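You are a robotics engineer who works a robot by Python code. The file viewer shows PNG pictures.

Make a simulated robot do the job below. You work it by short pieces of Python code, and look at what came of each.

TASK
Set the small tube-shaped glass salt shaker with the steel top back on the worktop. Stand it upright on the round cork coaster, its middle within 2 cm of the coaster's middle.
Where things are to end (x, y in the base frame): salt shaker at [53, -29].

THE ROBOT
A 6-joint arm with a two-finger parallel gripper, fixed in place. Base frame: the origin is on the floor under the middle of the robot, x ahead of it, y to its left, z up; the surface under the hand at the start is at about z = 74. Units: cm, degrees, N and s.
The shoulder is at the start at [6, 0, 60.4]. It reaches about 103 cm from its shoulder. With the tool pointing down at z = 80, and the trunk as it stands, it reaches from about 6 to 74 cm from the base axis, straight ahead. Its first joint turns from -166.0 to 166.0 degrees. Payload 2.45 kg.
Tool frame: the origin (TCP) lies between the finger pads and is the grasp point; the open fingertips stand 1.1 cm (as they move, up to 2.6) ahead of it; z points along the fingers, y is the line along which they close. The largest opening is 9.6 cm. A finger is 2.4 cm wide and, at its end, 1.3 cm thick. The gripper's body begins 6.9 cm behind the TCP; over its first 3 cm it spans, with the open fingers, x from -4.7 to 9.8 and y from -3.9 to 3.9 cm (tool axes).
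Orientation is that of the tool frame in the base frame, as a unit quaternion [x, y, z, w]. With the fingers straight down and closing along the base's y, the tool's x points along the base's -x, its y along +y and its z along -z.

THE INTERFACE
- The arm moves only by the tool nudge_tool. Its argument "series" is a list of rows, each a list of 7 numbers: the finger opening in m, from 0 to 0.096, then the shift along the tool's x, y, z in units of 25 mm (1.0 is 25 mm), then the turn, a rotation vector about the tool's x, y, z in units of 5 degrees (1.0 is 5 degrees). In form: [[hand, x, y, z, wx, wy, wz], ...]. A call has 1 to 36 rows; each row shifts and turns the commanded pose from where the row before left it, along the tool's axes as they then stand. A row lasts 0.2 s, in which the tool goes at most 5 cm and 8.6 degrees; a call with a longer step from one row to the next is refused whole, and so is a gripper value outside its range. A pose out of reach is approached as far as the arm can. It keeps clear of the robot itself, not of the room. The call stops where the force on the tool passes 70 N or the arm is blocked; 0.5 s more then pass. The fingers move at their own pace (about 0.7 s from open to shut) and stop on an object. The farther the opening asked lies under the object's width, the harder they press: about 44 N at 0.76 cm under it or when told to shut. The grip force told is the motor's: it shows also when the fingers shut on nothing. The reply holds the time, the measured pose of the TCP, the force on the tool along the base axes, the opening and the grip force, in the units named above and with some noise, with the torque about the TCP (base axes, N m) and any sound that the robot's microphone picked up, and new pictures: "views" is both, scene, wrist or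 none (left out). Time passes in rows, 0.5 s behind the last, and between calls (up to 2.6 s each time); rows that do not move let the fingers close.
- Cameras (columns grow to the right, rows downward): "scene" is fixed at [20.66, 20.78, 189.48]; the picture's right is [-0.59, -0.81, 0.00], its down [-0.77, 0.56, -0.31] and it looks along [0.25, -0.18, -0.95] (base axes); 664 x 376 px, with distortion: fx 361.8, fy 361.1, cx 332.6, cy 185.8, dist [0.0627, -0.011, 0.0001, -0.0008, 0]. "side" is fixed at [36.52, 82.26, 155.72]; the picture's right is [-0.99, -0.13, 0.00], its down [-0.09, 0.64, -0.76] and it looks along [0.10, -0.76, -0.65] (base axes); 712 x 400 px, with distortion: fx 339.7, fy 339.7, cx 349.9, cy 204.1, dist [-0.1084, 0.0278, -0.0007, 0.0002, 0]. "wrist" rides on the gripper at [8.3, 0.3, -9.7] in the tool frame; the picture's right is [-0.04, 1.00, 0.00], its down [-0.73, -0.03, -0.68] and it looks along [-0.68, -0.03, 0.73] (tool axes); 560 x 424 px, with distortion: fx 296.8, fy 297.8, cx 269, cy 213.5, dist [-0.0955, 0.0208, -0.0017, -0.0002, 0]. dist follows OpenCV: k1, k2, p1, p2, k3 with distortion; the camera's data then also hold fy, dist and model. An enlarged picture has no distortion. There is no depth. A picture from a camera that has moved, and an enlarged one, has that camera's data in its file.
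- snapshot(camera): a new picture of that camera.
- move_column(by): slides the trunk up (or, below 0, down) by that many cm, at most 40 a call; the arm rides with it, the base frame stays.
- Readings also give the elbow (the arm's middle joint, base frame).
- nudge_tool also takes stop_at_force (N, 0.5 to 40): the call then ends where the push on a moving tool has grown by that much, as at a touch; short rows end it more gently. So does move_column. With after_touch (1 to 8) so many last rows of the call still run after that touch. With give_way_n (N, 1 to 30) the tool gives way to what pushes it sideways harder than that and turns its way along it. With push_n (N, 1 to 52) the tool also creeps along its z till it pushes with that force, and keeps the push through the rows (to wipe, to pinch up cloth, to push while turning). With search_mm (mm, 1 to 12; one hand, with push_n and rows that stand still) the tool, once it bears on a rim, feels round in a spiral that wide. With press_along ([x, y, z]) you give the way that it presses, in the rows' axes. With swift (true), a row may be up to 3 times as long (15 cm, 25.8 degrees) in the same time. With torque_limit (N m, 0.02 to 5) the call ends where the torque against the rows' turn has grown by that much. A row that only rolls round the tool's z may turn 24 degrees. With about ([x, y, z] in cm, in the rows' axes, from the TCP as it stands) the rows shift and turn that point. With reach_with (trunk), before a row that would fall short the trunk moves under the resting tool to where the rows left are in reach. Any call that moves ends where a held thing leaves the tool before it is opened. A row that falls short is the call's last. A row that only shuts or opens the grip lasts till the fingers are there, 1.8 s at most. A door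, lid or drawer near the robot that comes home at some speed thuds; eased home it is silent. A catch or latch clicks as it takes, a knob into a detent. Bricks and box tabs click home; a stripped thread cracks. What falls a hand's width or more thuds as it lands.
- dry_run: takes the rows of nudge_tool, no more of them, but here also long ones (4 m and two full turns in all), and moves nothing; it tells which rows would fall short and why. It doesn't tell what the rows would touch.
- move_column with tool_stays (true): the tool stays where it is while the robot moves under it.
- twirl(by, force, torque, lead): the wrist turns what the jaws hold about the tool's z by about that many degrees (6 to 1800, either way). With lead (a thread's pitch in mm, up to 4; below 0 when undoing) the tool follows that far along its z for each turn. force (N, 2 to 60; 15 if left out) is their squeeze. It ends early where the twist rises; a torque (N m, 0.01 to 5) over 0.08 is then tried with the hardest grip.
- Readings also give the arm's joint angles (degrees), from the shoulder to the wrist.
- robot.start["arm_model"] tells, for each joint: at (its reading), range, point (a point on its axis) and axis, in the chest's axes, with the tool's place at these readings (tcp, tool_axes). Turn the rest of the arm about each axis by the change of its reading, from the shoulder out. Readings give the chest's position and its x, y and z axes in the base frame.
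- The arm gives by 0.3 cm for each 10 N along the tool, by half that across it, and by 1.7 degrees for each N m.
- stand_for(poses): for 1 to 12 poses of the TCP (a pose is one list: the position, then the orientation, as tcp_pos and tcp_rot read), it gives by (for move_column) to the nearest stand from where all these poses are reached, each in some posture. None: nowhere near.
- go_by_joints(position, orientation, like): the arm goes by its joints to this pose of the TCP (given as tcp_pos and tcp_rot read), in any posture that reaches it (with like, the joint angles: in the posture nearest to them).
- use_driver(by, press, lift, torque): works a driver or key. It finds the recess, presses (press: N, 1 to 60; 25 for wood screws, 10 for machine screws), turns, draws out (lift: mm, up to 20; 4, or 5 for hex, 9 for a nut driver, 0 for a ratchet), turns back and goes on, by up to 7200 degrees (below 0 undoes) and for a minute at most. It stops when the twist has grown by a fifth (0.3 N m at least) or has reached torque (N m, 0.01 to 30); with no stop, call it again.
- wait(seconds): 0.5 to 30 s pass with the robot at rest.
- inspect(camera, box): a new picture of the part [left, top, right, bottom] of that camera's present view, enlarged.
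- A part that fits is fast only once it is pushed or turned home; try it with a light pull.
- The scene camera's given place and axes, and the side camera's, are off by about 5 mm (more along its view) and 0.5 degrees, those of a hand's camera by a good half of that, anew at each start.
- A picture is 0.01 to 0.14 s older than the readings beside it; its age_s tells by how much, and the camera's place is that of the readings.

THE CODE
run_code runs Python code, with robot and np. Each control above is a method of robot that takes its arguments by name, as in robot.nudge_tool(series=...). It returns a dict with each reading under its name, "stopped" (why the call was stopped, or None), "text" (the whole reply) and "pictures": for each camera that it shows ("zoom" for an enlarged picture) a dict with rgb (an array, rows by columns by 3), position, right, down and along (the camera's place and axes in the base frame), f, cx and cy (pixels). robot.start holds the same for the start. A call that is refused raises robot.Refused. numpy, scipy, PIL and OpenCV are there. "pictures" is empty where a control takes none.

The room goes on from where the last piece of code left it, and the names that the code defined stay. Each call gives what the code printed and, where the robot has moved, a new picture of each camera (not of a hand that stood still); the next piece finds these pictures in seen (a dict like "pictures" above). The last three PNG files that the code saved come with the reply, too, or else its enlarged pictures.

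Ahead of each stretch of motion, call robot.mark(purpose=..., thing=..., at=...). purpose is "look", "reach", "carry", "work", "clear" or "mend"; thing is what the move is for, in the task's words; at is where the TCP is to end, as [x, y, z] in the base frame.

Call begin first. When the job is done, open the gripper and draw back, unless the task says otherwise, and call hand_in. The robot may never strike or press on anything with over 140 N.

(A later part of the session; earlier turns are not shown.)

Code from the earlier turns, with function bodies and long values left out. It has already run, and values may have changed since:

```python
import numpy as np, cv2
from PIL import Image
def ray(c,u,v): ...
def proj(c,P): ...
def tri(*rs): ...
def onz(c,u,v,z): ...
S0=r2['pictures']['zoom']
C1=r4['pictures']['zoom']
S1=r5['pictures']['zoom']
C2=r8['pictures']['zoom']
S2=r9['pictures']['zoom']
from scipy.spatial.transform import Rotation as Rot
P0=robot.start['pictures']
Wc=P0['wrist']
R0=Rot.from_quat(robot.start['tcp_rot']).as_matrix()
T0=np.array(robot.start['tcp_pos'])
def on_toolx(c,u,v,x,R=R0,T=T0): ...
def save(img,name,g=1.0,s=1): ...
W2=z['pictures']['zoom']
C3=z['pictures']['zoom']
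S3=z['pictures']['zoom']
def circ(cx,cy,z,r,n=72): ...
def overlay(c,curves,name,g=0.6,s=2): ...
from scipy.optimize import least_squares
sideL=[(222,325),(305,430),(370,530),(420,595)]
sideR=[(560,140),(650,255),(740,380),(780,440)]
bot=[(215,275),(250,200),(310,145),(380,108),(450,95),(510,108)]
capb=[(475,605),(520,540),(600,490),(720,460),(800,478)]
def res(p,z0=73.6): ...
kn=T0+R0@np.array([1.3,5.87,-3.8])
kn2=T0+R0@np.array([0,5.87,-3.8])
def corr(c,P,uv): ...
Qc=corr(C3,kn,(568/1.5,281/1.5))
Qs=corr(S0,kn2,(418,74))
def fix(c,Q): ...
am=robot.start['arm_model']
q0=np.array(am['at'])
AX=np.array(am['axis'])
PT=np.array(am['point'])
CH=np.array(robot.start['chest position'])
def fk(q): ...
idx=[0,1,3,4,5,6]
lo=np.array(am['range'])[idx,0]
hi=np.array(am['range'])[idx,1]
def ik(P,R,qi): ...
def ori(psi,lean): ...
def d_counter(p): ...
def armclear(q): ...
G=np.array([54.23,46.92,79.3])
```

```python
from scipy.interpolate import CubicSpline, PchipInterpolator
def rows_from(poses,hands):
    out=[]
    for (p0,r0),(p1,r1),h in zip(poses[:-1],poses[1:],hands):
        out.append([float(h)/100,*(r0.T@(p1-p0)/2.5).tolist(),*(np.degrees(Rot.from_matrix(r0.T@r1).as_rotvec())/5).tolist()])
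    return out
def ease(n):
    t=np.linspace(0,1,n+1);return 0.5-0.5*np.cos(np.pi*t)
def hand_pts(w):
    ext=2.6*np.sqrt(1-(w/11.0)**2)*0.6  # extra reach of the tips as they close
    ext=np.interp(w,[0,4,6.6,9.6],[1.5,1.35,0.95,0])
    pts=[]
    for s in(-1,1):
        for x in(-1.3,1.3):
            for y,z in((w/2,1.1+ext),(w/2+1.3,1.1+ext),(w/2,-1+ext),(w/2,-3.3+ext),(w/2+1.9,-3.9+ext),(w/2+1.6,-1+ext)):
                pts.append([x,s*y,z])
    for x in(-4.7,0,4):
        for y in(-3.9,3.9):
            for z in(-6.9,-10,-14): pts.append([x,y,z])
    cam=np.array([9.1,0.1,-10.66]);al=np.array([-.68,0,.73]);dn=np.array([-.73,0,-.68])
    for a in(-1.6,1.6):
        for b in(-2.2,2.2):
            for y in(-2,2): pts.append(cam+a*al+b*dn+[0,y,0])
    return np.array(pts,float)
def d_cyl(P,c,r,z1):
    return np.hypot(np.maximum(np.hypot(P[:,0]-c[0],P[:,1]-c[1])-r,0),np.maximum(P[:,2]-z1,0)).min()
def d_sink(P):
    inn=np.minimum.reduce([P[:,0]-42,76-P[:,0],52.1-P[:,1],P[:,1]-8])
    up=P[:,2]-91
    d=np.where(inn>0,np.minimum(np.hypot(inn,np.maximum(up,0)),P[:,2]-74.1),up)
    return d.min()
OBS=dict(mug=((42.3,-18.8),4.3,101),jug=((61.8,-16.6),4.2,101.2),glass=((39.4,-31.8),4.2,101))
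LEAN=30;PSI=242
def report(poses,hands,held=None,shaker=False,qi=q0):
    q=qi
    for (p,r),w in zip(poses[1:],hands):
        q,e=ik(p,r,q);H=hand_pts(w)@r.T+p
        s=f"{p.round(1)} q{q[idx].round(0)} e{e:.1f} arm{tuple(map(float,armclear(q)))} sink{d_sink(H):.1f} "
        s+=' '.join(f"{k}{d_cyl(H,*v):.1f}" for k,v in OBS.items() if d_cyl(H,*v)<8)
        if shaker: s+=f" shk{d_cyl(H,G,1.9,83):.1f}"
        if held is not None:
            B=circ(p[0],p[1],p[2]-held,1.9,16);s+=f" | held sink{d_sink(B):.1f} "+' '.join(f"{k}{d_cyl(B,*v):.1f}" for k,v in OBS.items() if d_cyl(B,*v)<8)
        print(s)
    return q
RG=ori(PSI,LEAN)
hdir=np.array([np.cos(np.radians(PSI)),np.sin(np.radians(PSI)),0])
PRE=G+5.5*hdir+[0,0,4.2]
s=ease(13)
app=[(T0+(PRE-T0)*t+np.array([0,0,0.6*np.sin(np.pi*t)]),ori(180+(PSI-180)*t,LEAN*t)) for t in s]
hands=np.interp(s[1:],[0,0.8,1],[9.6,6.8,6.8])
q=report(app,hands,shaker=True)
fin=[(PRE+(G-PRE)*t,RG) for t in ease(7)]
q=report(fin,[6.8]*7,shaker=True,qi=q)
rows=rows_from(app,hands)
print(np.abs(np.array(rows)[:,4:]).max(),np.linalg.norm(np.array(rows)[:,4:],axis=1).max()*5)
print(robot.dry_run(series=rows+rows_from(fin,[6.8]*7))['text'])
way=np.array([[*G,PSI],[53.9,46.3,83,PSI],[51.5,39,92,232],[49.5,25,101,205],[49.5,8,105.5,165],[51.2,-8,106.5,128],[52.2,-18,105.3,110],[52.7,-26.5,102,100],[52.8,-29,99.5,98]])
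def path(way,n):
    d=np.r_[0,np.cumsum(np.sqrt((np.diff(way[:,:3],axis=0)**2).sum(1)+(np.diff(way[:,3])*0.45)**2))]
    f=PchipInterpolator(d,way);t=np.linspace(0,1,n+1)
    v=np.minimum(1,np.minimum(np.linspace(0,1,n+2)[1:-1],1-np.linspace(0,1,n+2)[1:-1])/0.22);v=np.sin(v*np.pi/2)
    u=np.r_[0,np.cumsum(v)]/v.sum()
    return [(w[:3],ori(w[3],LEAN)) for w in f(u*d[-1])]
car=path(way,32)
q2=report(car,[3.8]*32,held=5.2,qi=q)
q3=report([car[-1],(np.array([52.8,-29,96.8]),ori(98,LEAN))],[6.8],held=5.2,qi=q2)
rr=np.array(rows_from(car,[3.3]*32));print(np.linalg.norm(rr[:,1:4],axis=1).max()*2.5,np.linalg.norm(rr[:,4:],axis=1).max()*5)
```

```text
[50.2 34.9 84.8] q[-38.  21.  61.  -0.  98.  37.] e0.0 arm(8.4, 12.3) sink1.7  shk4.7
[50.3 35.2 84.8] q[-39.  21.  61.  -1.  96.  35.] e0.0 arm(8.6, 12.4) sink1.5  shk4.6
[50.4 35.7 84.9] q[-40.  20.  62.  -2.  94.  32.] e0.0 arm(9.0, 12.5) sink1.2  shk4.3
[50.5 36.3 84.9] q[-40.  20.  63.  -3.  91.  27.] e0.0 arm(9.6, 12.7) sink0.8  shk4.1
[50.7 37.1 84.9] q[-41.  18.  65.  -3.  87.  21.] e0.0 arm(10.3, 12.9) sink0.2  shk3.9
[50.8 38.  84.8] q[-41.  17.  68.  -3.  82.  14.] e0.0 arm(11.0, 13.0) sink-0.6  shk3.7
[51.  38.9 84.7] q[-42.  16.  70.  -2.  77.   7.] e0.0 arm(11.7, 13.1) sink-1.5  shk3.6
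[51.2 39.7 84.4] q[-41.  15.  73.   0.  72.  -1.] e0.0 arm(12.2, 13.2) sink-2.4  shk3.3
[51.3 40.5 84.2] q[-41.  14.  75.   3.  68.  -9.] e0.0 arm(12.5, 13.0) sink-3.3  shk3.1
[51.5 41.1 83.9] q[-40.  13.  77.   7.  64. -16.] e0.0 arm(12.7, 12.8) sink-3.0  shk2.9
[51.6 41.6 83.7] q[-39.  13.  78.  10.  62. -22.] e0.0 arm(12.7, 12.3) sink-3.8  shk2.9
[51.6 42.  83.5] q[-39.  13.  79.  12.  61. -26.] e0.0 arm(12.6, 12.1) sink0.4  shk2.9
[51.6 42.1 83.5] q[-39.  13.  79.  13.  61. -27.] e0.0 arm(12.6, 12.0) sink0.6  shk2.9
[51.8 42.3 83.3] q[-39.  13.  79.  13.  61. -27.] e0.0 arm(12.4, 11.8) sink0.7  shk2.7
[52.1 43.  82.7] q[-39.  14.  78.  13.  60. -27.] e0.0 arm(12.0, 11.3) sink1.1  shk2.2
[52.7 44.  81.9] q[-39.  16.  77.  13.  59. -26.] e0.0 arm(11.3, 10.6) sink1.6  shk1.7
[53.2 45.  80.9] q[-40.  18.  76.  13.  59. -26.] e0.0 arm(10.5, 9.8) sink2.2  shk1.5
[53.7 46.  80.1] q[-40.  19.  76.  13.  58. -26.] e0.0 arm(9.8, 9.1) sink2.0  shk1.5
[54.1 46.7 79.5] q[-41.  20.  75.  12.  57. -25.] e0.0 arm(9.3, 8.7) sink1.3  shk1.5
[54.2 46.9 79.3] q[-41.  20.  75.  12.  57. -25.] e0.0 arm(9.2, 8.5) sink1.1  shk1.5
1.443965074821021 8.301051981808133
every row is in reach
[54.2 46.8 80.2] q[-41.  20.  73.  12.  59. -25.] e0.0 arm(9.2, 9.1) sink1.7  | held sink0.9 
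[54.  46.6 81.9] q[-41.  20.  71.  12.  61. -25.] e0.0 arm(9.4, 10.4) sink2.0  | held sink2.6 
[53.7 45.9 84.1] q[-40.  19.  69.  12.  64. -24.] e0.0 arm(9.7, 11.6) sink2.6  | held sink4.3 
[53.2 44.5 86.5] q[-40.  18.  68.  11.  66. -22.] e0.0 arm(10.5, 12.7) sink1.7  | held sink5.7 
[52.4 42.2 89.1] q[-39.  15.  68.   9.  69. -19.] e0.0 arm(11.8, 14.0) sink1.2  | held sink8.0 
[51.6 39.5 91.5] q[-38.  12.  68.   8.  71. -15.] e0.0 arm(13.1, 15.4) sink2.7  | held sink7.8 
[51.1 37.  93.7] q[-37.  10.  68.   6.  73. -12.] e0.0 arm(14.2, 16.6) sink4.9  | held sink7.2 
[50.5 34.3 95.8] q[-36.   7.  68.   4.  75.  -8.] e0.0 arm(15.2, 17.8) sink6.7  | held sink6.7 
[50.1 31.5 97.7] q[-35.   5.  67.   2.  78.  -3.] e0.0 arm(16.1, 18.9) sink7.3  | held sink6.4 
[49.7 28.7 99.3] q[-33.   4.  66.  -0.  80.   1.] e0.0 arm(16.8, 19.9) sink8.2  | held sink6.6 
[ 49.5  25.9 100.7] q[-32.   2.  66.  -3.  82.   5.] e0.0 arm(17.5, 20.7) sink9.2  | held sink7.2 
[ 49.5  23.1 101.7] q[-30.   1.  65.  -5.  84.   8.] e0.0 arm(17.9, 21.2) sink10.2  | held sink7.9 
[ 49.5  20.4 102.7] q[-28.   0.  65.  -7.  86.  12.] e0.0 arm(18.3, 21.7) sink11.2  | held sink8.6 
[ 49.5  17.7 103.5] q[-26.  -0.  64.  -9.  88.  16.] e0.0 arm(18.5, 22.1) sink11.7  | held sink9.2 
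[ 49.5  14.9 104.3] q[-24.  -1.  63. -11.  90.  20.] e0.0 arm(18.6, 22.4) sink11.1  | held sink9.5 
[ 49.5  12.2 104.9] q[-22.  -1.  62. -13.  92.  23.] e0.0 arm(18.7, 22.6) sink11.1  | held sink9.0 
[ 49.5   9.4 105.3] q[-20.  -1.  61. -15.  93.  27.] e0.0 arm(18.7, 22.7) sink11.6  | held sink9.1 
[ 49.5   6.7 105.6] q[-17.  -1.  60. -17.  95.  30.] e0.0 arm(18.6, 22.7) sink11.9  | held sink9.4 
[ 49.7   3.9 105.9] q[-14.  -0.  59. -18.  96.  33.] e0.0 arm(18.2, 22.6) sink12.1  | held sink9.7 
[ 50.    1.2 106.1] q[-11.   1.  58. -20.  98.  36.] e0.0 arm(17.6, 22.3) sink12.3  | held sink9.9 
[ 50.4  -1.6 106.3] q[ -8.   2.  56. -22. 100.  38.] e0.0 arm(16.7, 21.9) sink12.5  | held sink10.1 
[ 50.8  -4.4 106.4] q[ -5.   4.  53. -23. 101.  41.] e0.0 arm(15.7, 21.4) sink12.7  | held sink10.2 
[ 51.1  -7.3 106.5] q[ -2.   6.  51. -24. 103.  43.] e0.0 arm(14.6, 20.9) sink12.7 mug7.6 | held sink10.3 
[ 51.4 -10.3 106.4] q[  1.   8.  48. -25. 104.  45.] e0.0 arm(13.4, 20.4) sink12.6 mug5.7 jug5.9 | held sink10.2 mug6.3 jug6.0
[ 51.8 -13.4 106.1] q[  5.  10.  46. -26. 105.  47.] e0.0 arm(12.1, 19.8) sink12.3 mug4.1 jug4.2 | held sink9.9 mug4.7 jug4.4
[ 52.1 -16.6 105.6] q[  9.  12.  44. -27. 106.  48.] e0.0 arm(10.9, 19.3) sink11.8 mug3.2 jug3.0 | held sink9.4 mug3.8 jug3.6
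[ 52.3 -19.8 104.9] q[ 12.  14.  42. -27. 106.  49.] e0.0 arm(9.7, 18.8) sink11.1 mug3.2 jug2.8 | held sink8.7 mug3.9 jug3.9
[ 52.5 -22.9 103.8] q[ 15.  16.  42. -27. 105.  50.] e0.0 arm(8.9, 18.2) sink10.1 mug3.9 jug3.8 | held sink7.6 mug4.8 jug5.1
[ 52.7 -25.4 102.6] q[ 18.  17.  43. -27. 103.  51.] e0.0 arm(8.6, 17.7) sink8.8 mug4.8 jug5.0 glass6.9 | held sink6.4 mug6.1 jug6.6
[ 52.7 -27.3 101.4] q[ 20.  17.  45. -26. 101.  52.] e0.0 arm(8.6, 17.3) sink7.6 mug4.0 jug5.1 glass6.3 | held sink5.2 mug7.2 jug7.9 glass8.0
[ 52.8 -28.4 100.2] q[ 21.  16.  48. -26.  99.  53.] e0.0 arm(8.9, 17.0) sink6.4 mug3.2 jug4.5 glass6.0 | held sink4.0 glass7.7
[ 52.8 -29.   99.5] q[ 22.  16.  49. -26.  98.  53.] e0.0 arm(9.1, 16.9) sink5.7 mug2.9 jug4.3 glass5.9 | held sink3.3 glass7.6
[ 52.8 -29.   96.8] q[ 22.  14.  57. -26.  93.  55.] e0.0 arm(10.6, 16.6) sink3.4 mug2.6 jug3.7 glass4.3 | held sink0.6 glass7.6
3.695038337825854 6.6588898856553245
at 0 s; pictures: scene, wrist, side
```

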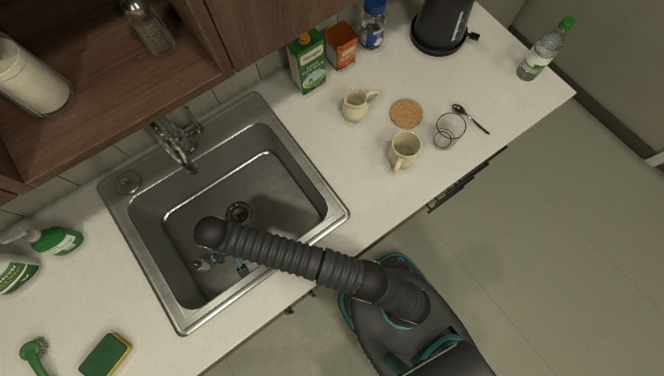

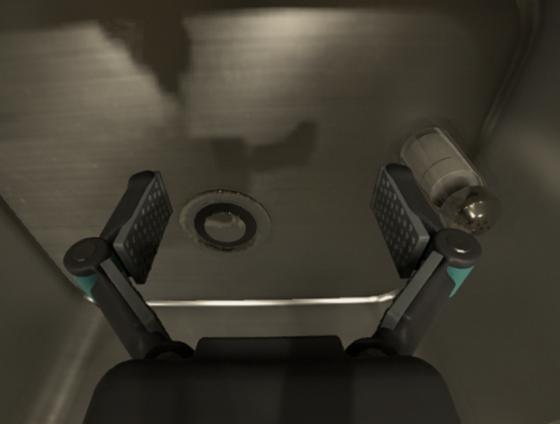

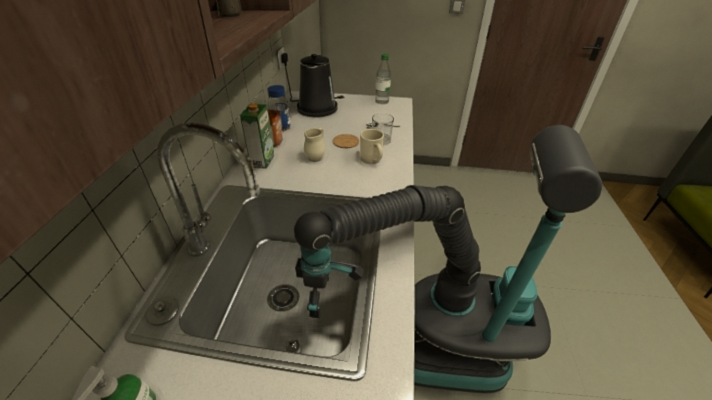

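```python
PSI=246;RG=ori(PSI,LEAN)
hdir=np.array([np.cos(np.radians(PSI)),np.sin(np.radians(PSI)),0])
PRE=G+4.5*hdir+[0,0,4.6]
s=ease(15)
app=[(T0+(PRE-T0)*np.array([1-(1-t)**2,t,t])+np.array([0.5,0,1.0])*np.sin(np.pi*t),ori(180+(PSI-180)*(1-(1-t)**1.4),LEAN*t**2.0)) for t in s]
hands=np.interp(s[1:],[0,0.7,1],[9.5,6.8,6.8])
q=report(app,hands,shaker=True)
fin=[(PRE+(G-PRE)*t,RG) for t in ease(7)]
q=report(fin,[6.8]*7,shaker=True,qi=q)
rows=rows_from(app,hands)
print(np.linalg.norm(np.array(rows)[:,4:],axis=1).max()*5)
print(robot.dry_run(series=rows+rows_from(fin,[6.8]*7))['text'])
for p in [(478,315),(486,260),(492,200)]: print(onz(fix(S2,Qs),*p,90.8).round(1))
for p in [(295,320),(330,297),(440,220)]: print(onz(fix(C2,Qc),*p,90.8).round(1))
```

```text
[50.3 34.8 84.8] q[-38.  21.  60.  -0.  98.  37.] e0.0 arm(8.2, 12.3) sink1.8  shk4.8
[50.4 35.1 84.9] q[-38.  22.  59.  -0.  99.  34.] e0.0 arm(7.9, 12.2) sink1.9  shk4.6
[50.7 35.5 85. ] q[-38.  23.  58.  -0.  99.  30.] e0.0 arm(7.5, 12.0) sink2.0  shk4.4
[51.1 36.1 85.1] q[-39.  24.  56.  -0.  99.  24.] e0.0 arm(7.0, 11.8) sink2.0  shk4.1
[51.5 36.8 85.3] q[-39.  24.  55.  -1.  99.  17.] e0.0 arm(6.7, 11.7) sink2.0  shk3.9
[51.9 37.5 85.4] q[-40.  25.  55.  -1.  97.  10.] e0.0 arm(6.7, 11.7) sink1.8  shk3.7
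[52.2 38.4 85.4] q[-40.  24.  55.  -0.  94.   2.] e0.0 arm(6.9, 11.7) sink1.5  shk3.5
[52.4 39.2 85.3] q[-40.  23.  57.   1.  90.  -5.] e0.0 arm(7.5, 11.9) sink1.5  shk3.3
[52.6 40.  85.1] q[-40.  22.  60.   3.  85. -11.] e0.0 arm(8.3, 12.1) sink1.6  shk2.9
[52.6 40.8 84.8] q[-39.  20.  64.   5.  80. -17.] e0.0 arm(9.1, 12.3) sink1.0  shk2.5
[52.6 41.5 84.5] q[-39.  19.  67.   8.  75. -22.] e0.0 arm(9.9, 12.4) sink1.6  shk2.3
[52.5 42.  84.3] q[-39.  17.  71.  11.  70. -27.] e0.0 arm(10.5, 12.4) sink2.0  shk2.3
[52.5 42.5 84.1] q[-38.  16.  73.  13.  67. -30.] e0.0 arm(11.0, 12.4) sink2.2  shk2.2
[52.4 42.7 83.9] q[-38.  15.  75.  15.  64. -31.] e0.0 arm(11.3, 12.3) sink2.2  shk2.3
[52.4 42.8 83.9] q[-38.  15.  75.  15.  63. -32.] e0.0 arm(11.4, 12.2) sink2.2  shk2.3
[52.5 43.  83.7] q[-38.  15.  75.  15.  63. -32.] e0.0 arm(11.3, 12.0) sink2.3  shk2.1
[52.7 43.6 83. ] q[-38.  16.  75.  15.  62. -32.] e0.0 arm(11.0, 11.5) sink2.6  shk1.8
[53.1 44.4 82.1] q[-39.  17.  75.  15.  61. -31.] e0.0 arm(10.4, 10.7) sink2.9  shk1.6
[53.5 45.3 81.1] q[-39.  19.  75.  15.  60. -31.] e0.0 arm(9.9, 9.9) sink2.9  shk1.5
[53.9 46.1 80.2] q[-40.  20.  74.  15.  59. -31.] e0.0 arm(9.3, 9.2) sink2.1  shk1.5
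[54.1 46.7 79.5] q[-40.  21.  74.  15.  59. -31.] e0.0 arm(8.9, 8.7) sink1.5  shk1.5
[54.2 46.9 79.3] q[-40.  21.  74.  15.  59. -31.] e0.0 arm(8.8, 8.5) sink1.3  shk1.5
8.090512833111331
every row is in reach
[41.  48.7 90.8]
[41.  39.  90.8]
[41.4 25.8 90.8]
[40.6 48.  90.8]
[40.3 40.7 90.8]
[40.  16.2 90.8]
at 0 s; pictures: scene, wrist, side
```

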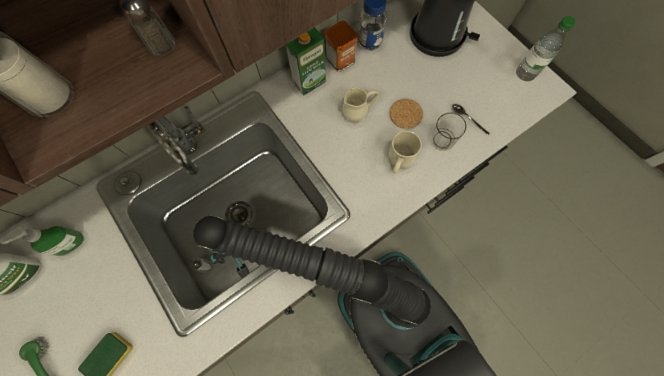

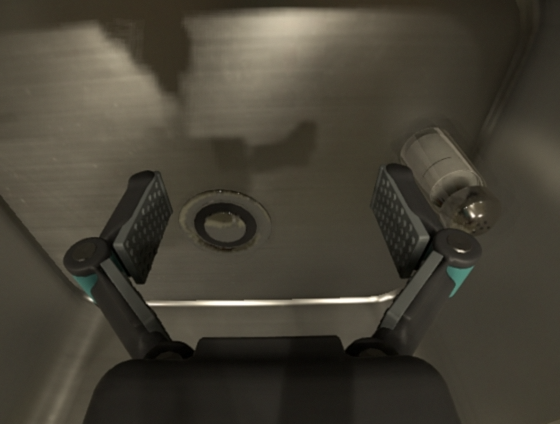

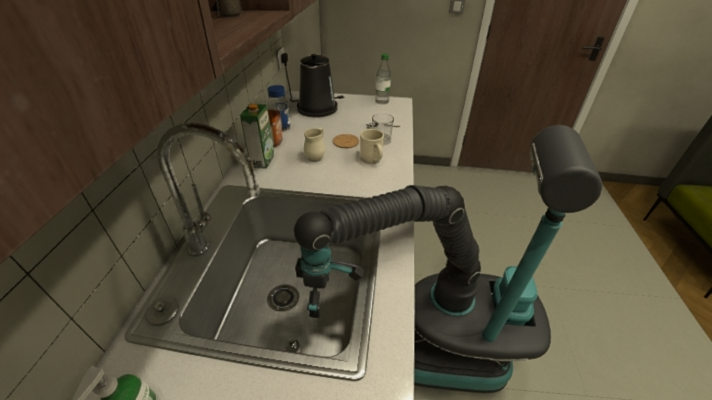

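```python
best=[]
def mk(ax,ay,bz,ap,al,n=15):
    return [(T0+(PRE-T0)*np.array([1-(1-t)**ax,t**ay,t])+np.array([0,0,bz])*np.sin(np.pi*t),ori(180+(PSI-180)*(1-(1-t)**ap),LEAN*t**al)) for t in ease(n)]
import itertools
for prm in itertools.product((1,1.5),(1,1.5),(0.5,1.2),(1.2,1.5),(1.5,2)):
    pp=mk(*prm);q=q0;a=[];sk=[]
    for (p,r),w in list(zip(pp[1:],hands))[2:12:1]:
        q,e=ik(p,r,q);a.append(armclear(q)[0]);sk.append(d_sink(hand_pts(w)@r.T+p))
    mr=np.linalg.norm(np.array(rows_from(pp,hands))[:,4:],axis=1).max()*5
    best.append((min(min(a)-6.5,min(sk)),prm,min(a),min(sk),mr))
for b_ in sorted(best,reverse=True)[:6]:print(b_)
```

```text
(np.float64(0.8461532778562159), (1.5, 1.5, 1.2, 1.5, 2), np.float64(7.7), np.float64(0.8461532778562159), np.float64(8.227740304717386))
(np.float64(0.7245622541659102), (1.5, 1.5, 0.5, 1.5, 2), np.float64(7.8), np.float64(0.7245622541659102), np.float64(8.227740304717386))
(np.float64(0.7245622541659102), (1.5, 1, 0.5, 1.5, 2), np.float64(7.3), np.float64(0.7245622541659102), np.float64(8.227740304717386))
(np.float64(0.7000000000000002), (1.5, 1, 1.2, 1.5, 2), np.float64(7.2), np.float64(0.8461532778562159), np.float64(8.227740304717386))
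(np.float64(0.6261022927137654), (1, 1.5, 1.2, 1.5, 2), np.float64(7.9), np.float64(0.6261022927137654), np.float64(8.227740304717386))
(np.float64(0.6261022927137654), (1, 1, 1.2, 1.5, 2), np.float64(7.4), np.float64(0.6261022927137654), np.float64(8.227740304717386))
at 0 s; pictures: none, as the robot has not moved
```

```python
app=mk(1.5,1.5,1.0,1.5,2,n=16);hands=np.interp(ease(16)[1:],[0,0.7,1],[9.6,6.8,6.8])
robot.mark(purpose='reach',thing='salt shaker',at=G.tolist())
r=robot.nudge_tool(series=rows_from(app,hands),views='both')
print(r['text']);print(PRE,Rot.from_matrix(RG).as_quat())
z=robot.inspect(camera='wrist',box=[150,60,400,330]);W3=z['pictures']['zoom']
overlay(W3,[circ(*G[:2],74.1,1.9),circ(*G[:2],81,1.62),circ(*G[:2],83,0.3)],'w3.png')
```

```text
t: 3.5
tcp_pos: [52.47, 42.74, 83.75]
tcp_rot: [-0.526, 0.81, 0.139, 0.219]
ft_force: [-0.7, -0.5, -0.7]
torque: [-0.01, -0.02, 0.0]
width: 6.89
grasp_force: 0.2
joint angles: [-38.0, 15.0, 0.0, 75.7, 15.0, 63.0, -31.6]
elbow: [17.43, 8.91, 99.69]
joints allow a turn about the tool's z of: [200.0, -140.0]
trunk travel left (down, up): [-13.9, 1.1]
chest position: [-0.05, -0.02, 60.31]
chest axes: [[1.0, 0.0, 0.0], [0.0, 1.0, -0.0002], [0.0, 0.0002, 1.0]]
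[52.39968511 42.80904544 83.9       ] [-0.52608091  0.81009356  0.14096295  0.21706392]
at 4 s; pictures: scene, wrist, side, w3.png
```

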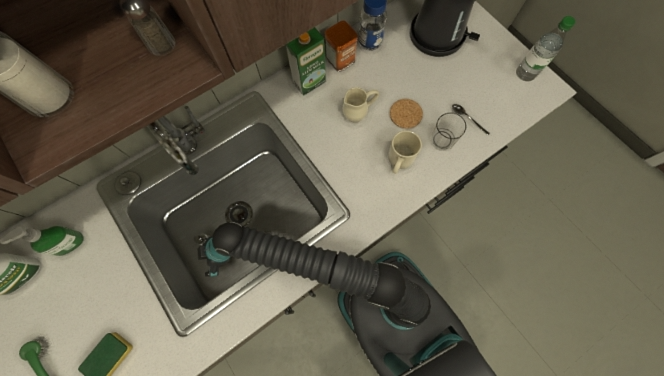

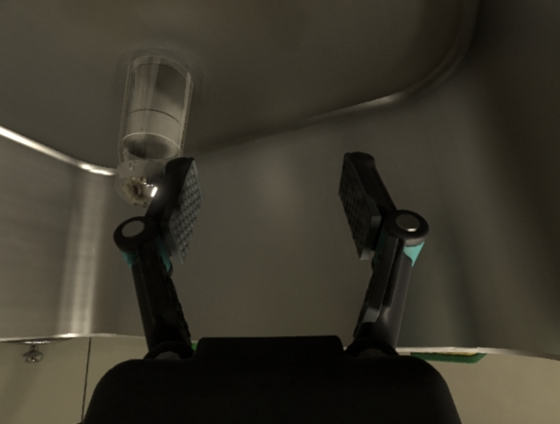

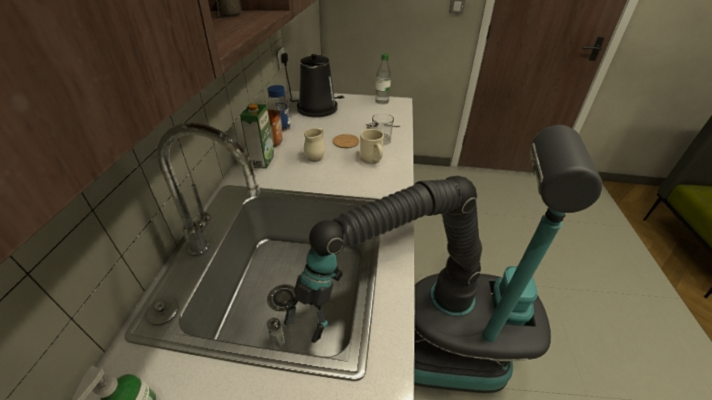

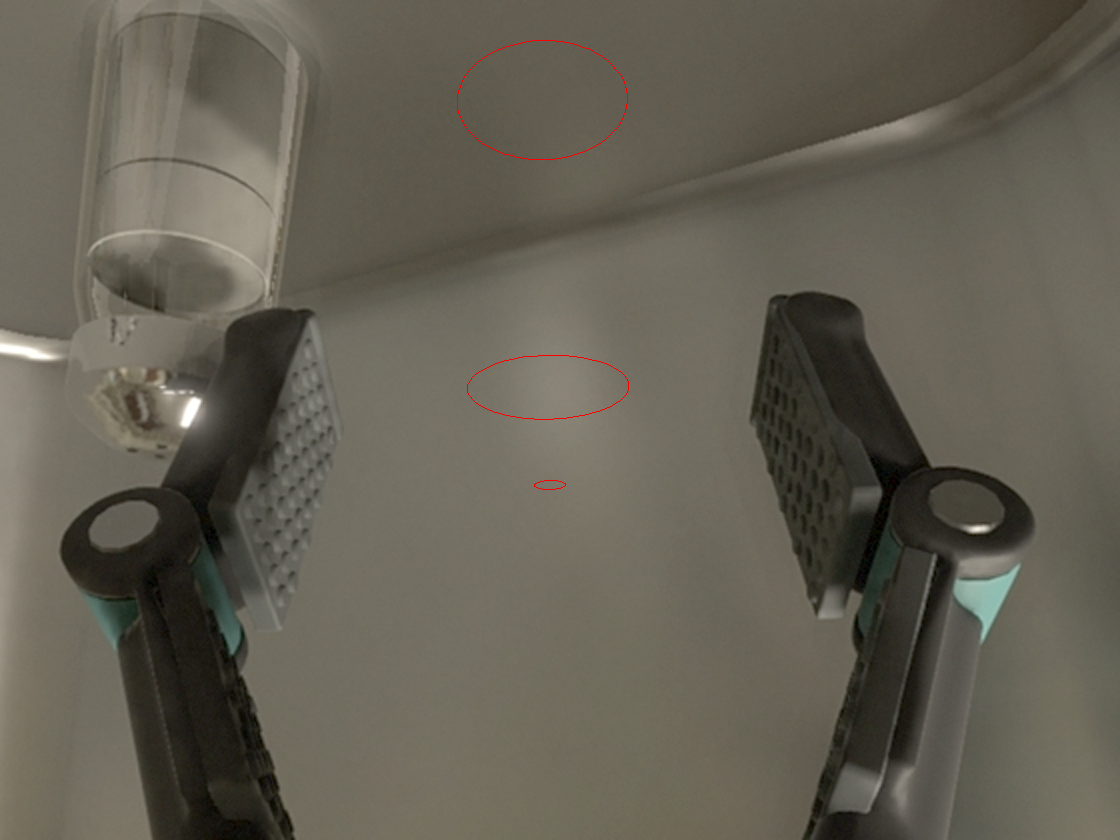

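```python
z=robot.inspect(camera='wrist',box=[90,35,230,220]);W4=z['pictures']['zoom'];save(W4['rgb'],'w4.png',0.6,2)
z=robot.inspect(camera='side',box=[245,285,345,360]);S4=z['pictures']['zoom'];save(S4['rgb'],'s4.png',0.6,1.5)
z=robot.inspect(camera='scene',box=[170,215,250,290]);C4=z['pictures']['zoom'];save(C4['rgb'],'c4.png',0.6,1.5)
```

```text
at 4 s; pictures: w4.png, s4.png, c4.png
```

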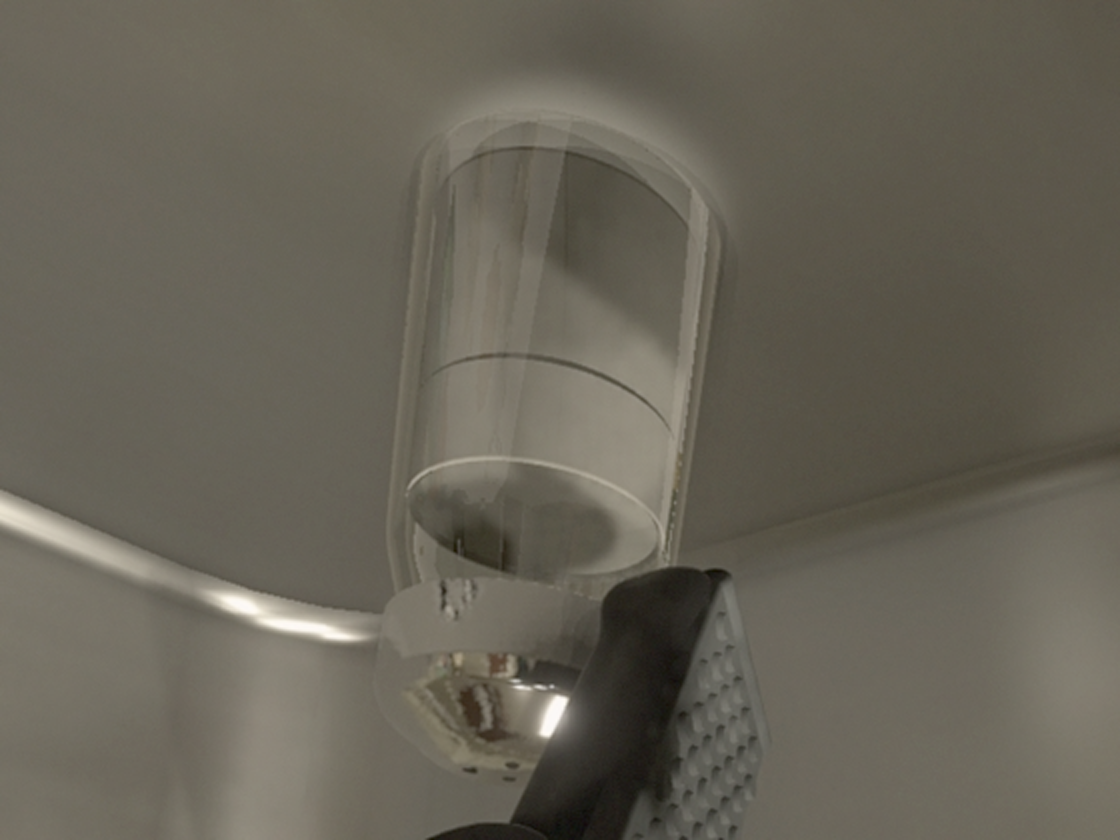

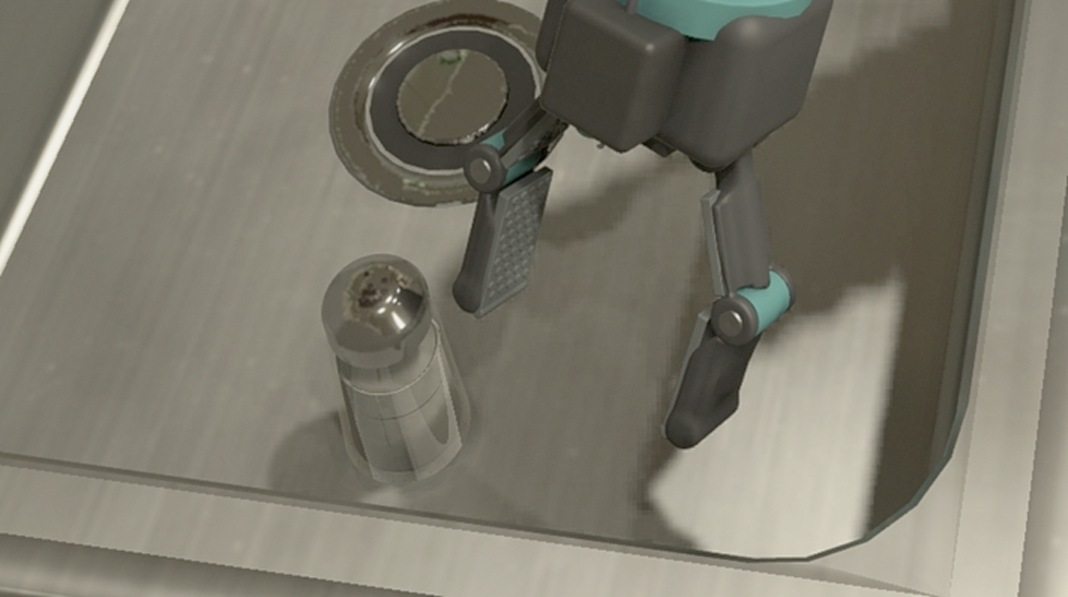

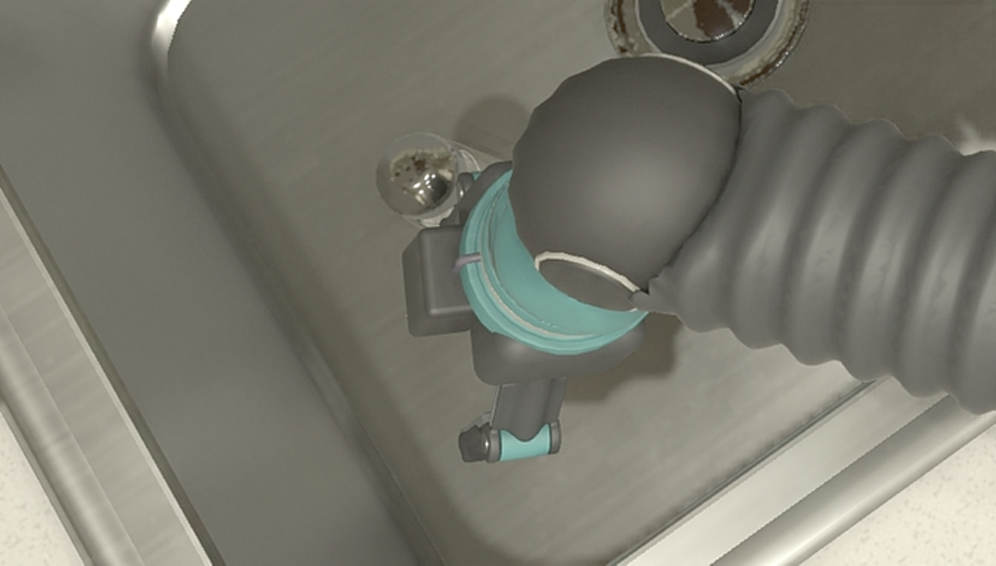

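```python
print('top',tri(ray(W4,496/2,774/2),ray(fix(C4,Qc),405/1.5,174/1.5),ray(fix(S4,Qs),373/1.5,285/1.5)))
print('top fixed',tri(ray(fix(C4,Qc),405/1.5,174/1.5),ray(fix(S4,Qs),373/1.5,285/1.5)))
sl=[(415,190),(403,300),(392,430),(386,520)];sr=[(722,260),(706,370),(688,490),(678,550)]
bt=[(425,152),(470,120),(540,108),(610,124),(680,168),(715,215)];cb=[(395,597),(440,580),(500,578),(560,586),(600,600)]
def res2(p,z0):
    cx,cy,r,zc,zt=p;o=[]
    for u,v in sl+sr:
        O,d=ray(W4,u/2,v/2);n=np.array([-d[1],d[0]])/np.hypot(d[0],d[1])
        o.append(abs(n@(np.array([cx,cy])-O[:2]))-r)
    for u,v in bt:
        P=onz(W4,u/2,v/2,z0);o.append(np.hypot(P[0]-cx,P[1]-cy)-r*0.97)
    for u,v in cb:
        P=onz(W4,u/2,v/2,zc);o.append(np.hypot(P[0]-cx,P[1]-cy)-1.65)
    o+=list((proj(W4,[cx,cy,zt])-[496/2,774/2])*0.02)
    return o
for z0 in (73.6,74.1,74.5):
    f=least_squares(res2,[58,43,2,81,83],args=(z0,));print(z0,f.x.round(2),np.abs(f.fun).max().round(2))
z=robot.inspect(camera='wrist',box=[90,35,230,220]);W4b=z['pictures']['zoom']
print('still?',np.abs(cv2.GaussianBlur(W4b['rgb'],(0,0),2).astype(float)-cv2.GaussianBlur(W4['rgb'],(0,0),2)).max())
```

```text
top (array([59.92429224, 42.38294195, 82.81946056]), [0.04, 0.19, 0.2])
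top fixed (array([59.87645605, 42.41379681, 82.98005579]), [0.19, 0.19])
73.6 [58.46 41.3   1.74 81.77 83.36] 1.19
74.1 [59.85 42.51  1.95 80.87 82.77] 0.17
74.5 [59.49 42.21  1.89 81.1  82.92] 0.16
still? 2.0
at 4 s; pictures: 027_zoom.png
```

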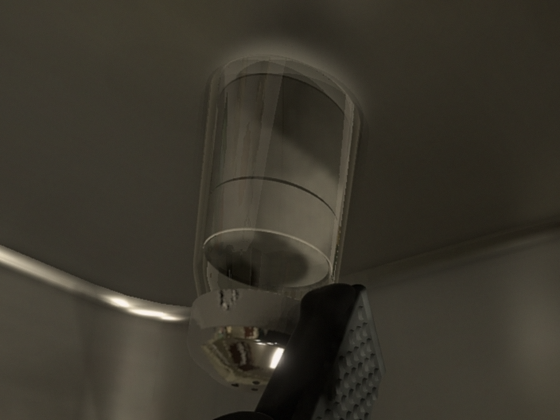

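```python
G=np.array([59.87,42.45,79.3])
_hp=hand_pts
def hand_pts(w):
    H=_hp(w);ext=np.interp(w,[0,4,6.6,9.6],[1.5,1.35,0.95,0])
    ex=[[x,s*y,z] for s in(-1,1) for x in(-1.2,0,1.2) for y in(w/2,w/2+.65,w/2+1.3) for z in np.linspace(-3.3,1.1,5)+ext]
    return np.r_[H,ex]
for lean in(30,33):
  for psi in(218,224,230):
    q,e=ik(G,ori(psi,lean),r['joint angles']);print(lean,psi,q.round(0),armclear(q))
LEAN2=32;PSI=223;RG=ori(PSI,LEAN2)
hdir=np.array([np.cos(np.radians(PSI)),np.sin(np.radians(PSI)),0])
PRE=G+4.6*hdir+[0,0,3.8]
Pc=np.array(r['tcp_pos']);Rc=Rot.from_quat(r['tcp_rot']).as_matrix()
ctrl=np.array([53.3,39.3,84.6])
from scipy.spatial.transform import Slerp
def slerp(Ra,Rb,t): return Ra@Rot.from_rotvec(t*Rot.from_matrix(Ra.T@Rb).as_rotvec()).as_matrix()
app=[((1-t)**2*Pc+2*t*(1-t)*ctrl+t*t*PRE,slerp(Rc,RG,t)) for t in ease(8)]
q=report(app,[6.9]*8,shaker=True,qi=np.array(r['joint angles']))
fin=[(PRE+(G-PRE)*t,RG) for t in ease(7)]
q=report(fin,[6.9]*7,shaker=True,qi=q)
```

```text
30 218 [-38.  22.   0.  73.  -0.  55.   0.] (np.float64(8.2), np.float64(8.6))
30 224 [-37.  22.   0.  73.   4.  56.  -8.] (np.float64(7.9), np.float64(8.6))
30 230 [-36.  22.   0.  72.   8.  57. -17.] (np.float64(7.5), np.float64(8.7))
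33 218 [-38.  20.   0.  76.  -0.  51.   0.] (np.float64(9.0), np.float64(8.2))
33 224 [-37.  20.   0.  76.   5.  51.  -9.] (np.float64(8.7), np.float64(8.3))
33 230 [-36.  20.   0.  76.  10.  52. -18.] (np.float64(8.4), np.float64(8.4))
[52.5 42.5 83.8] q[-38.  15.  76.  15.  63. -31.] e0.0 arm(11.6, 12.1) sink2.1  shk0.2
[52.8 41.8 83.9] q[-38.  14.  77.  14.  62. -29.] e0.0 arm(12.0, 12.2) sink1.8  shk0.2
[53.2 40.9 84.1] q[-37.  13.  78.  12.  60. -25.] e0.0 arm(12.4, 12.3) sink1.4  shk0.7
[53.9 40.2 84. ] q[-37.  13.  79.  10.  59. -21.] e0.0 arm(12.6, 12.2) sink1.2  shk1.3
[54.8 39.6 83.8] q[-37.  13.  79.   8.  58. -16.] e0.0 arm(12.6, 12.0) sink1.2  shk1.7
[55.6 39.4 83.5] q[-37.  13.  79.   6.  56. -12.] e0.0 arm(12.3, 11.7) sink1.4  shk2.0
[56.3 39.3 83.2] q[-37.  14.  79.   5.  56.  -9.] e0.0 arm(12.1, 11.5) sink1.7  shk2.3
[56.5 39.3 83.1] q[-37.  14.  79.   4.  55.  -8.] e0.0 arm(12.0, 11.4) sink1.8  shk2.3
[56.7 39.5 82.9] q[-37.  14.  79.   4.  55.  -8.] e0.0 arm(11.8, 11.2) sink1.9  shk2.2
[57.1 39.9 82.4] q[-37.  15.  78.   4.  55.  -8.] e0.0 arm(11.4, 10.8) sink2.4  shk1.9
[57.8 40.5 81.6] q[-37.  16.  78.   4.  54.  -7.] e0.0 arm(10.7, 10.2) sink3.1  shk1.6
[58.6 41.2 80.8] q[-37.  18.  77.   4.  54.  -7.] e0.0 arm(9.9, 9.5) sink3.8  shk1.6
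[59.2 41.9 80. ] q[-37.  19.  76.   4.  53.  -7.] e0.0 arm(9.2, 9.0) sink3.6  shk1.6
[59.7 42.3 79.5] q[-37.  20.  75.   4.  53.  -7.] e0.0 arm(8.7, 8.6) sink3.0  shk1.6
[59.9 42.4 79.3] q[-37.  21.  75.   4.  53.  -7.] e0.0 arm(8.5, 8.4) sink2.9  shk1.6
at 4 s; pictures: none, as the robot has not moved
```

```python
ctrl=np.array([52.4,39.2,85.6])
app=[((1-t)**2*Pc+2*t*(1-t)*ctrl+t*t*PRE,slerp(Rc,RG,t**1.3)) for t in ease(9)]
print('now',d_cyl(hand_pts(6.9)@Rc.T+Pc,G,1.9,83))
q=report(app,[6.9]*9,shaker=True,qi=np.array(r['joint angles']))
ok=min(d_sink(hand_pts(6.9)@R_.T+p) for p,R_ in app)>0.6
if ok:
    robot.mark(purpose='reach',thing='salt shaker',at=G.tolist())
    r=robot.nudge_tool(series=rows_from(app,[6.8]*9),views='both')
    print(r['text']);print(PRE,Rot.from_matrix(RG).as_quat())
    z=robot.inspect(camera='wrist',box=[150,30,400,300]);W5=z['pictures']['zoom']
    overlay(W5,[circ(*G[:2],74.1,1.9),circ(*G[:2],80.9,1.65),circ(*G[:2],82.85,0.3)],'w5.png')
```

```text
now 0.3164264215975021
[52.5 42.5 83.9] q[-38.  15.  76.  15.  63. -32.] e0.0 arm(11.6, 12.2) sink2.2  shk0.3
[52.5 42.  84.1] q[-38.  14.  76.  15.  63. -31.] e0.0 arm(11.9, 12.4) sink2.0  shk0.4
[52.7 41.2 84.4] q[-37.  13.  77.  14.  62. -29.] e0.0 arm(12.3, 12.6) sink1.6  shk0.8
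[53.1 40.4 84.5] q[-37.  13.  78.  12.  61. -25.] e0.0 arm(12.6, 12.7) sink1.3  shk1.3
[53.8 39.8 84.4] q[-37.  12.  79.  10.  60. -21.] e0.0 arm(12.7, 12.6) sink1.1  shk1.7
[54.7 39.5 84.1] q[-37.  13.  79.   8.  58. -16.] e0.0 arm(12.6, 12.2) sink1.2  shk1.8
[55.6 39.3 83.6] q[-37.  13.  79.   6.  57. -12.] e0.0 arm(12.4, 11.8) sink1.4  shk2.1
[56.3 39.3 83.2] q[-37.  14.  79.   5.  56.  -9.] e0.0 arm(12.1, 11.5) sink1.7  shk2.3
[56.5 39.3 83.1] q[-37.  14.  79.   4.  55.  -8.] e0.0 arm(12.0, 11.4) sink1.8  shk2.3
t: 5.7
tcp_pos: [56.5, 39.33, 83.16]
tcp_rot: [-0.353, 0.895, 0.102, 0.252]
ft_force: [-0.4, 0.0, 0.1]
torque: [0.0, 0.0, -0.03]
width: 6.89
grasp_force: 0.1
joint angles: [-36.6, 13.9, 0.0, 78.7, 4.5, 56.0, -7.9]
elbow: [17.12, 8.23, 99.74]
joints allow a turn about the tool's z of: [180.0, -160.0]
trunk travel left (down, up): [-13.9, 1.1]
chest position: [-0.05, -0.02, 60.31]
chest axes: [[1.0, 0.0, -0.0001], [0.0, 1.0, -0.0002], [0.0001, 0.0002, 1.0]]
[56.50577297 39.31280754 83.1       ] [-0.35230359  0.89437477  0.10102143  0.25645784]
at 6 s; pictures: scene, wrist, side, w5.png
```

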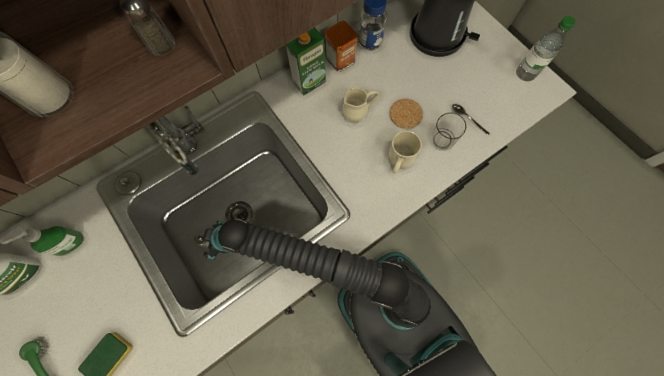

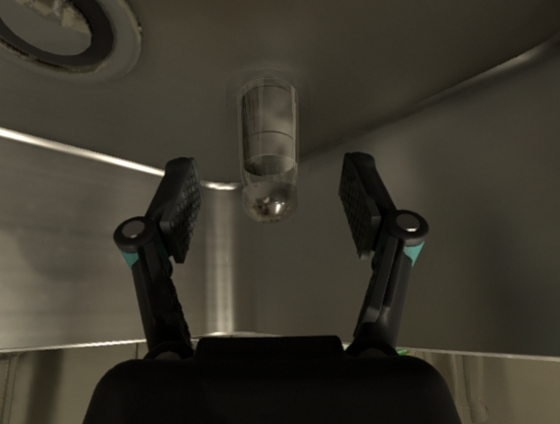

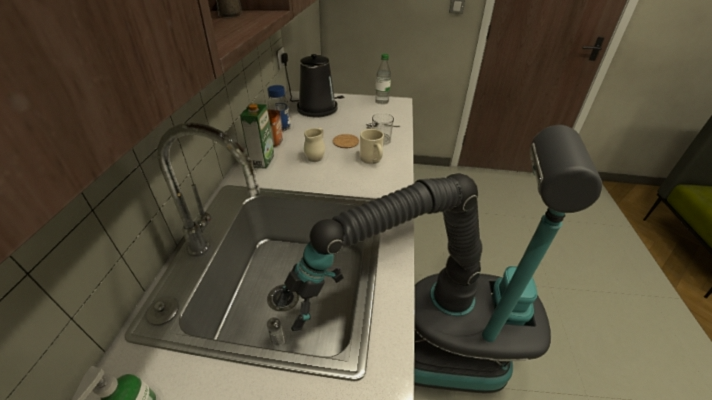

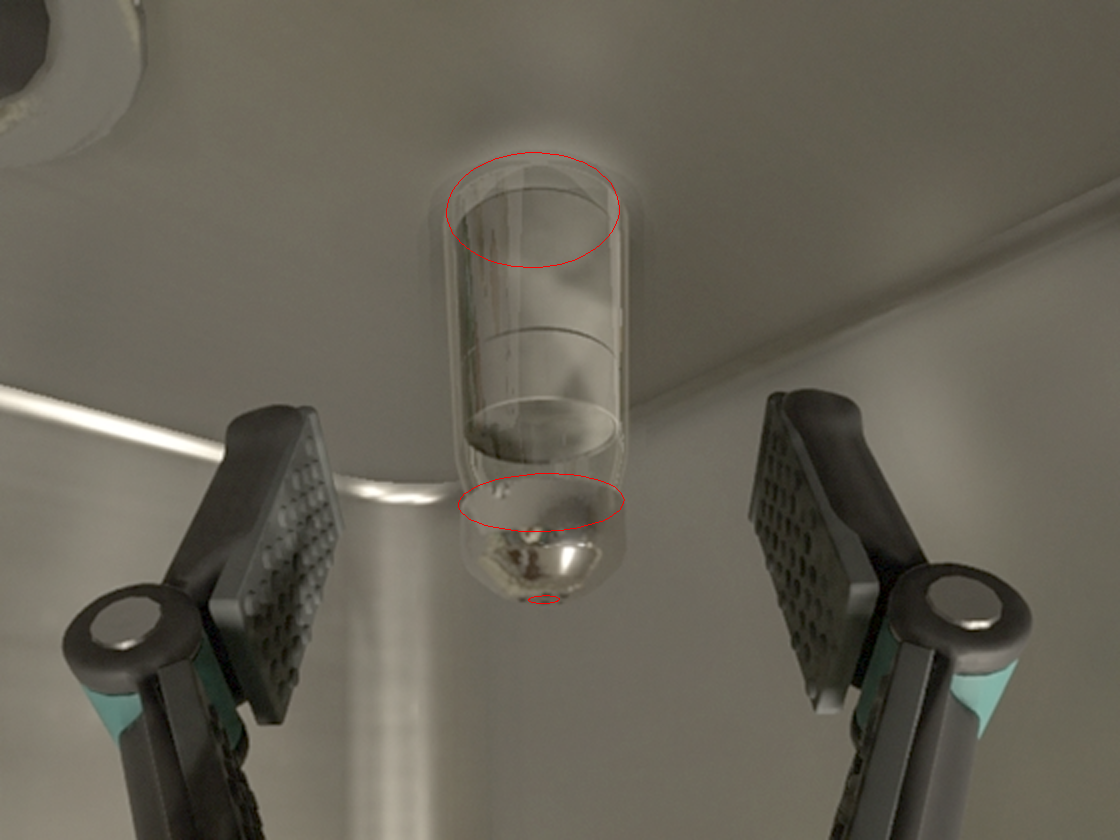

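```python
G=np.array([59.87,42.48,79.1])
Pc=np.array(r['tcp_pos']);Rc=Rot.from_quat(r['tcp_rot']).as_matrix()
fin=[(Pc+(G-Pc)*t,slerp(Rc,RG,t)) for t in ease(8)]
rows=rows_from(fin,[6.8]*8)+[[0.032,0,0,0,0,0,0]]
robot.mark(purpose='reach',thing='salt shaker',at=G.tolist())
r=robot.nudge_tool(series=rows,views='both');print(r['text'])
z=robot.inspect(camera='side',box=[245,285,345,360]);S5=z['pictures']['zoom'];save(S5['rgb'],'s5.png',0.6,1.5)
z=robot.inspect(camera='wrist',box=[150,60,400,330]);W6=z['pictures']['zoom']
overlay(W6,[circ(*G[:2],74.1,1.9),circ(*G[:2],80.9,1.65),circ(*G[:2],82.85,0.3)],'w6.png')
```

```text
t: 8.9
tcp_pos: [59.88, 42.5, 79.12]
tcp_rot: [-0.353, 0.894, 0.1, 0.258]
ft_force: [0.4, -1.0, 1.0]
torque: [0.03, 0.04, 0.02]
width: 3.91
grasp_force: 34.8
joint angles: [-37.3, 20.3, 0.0, 75.6, 3.9, 52.1, -7.4]
elbow: [20.5, 10.92, 98.03]
joints allow a turn about the tool's z of: [180.0, -160.0]
trunk travel left (down, up): [-13.9, 1.1]
chest position: [-0.05, -0.02, 60.31]
chest axes: [[1.0, 0.0, 0.0], [0.0, 1.0, -0.0002], [0.0, 0.0002, 1.0]]
at 9 s; pictures: scene, wrist, side, s5.png, w6.png
```

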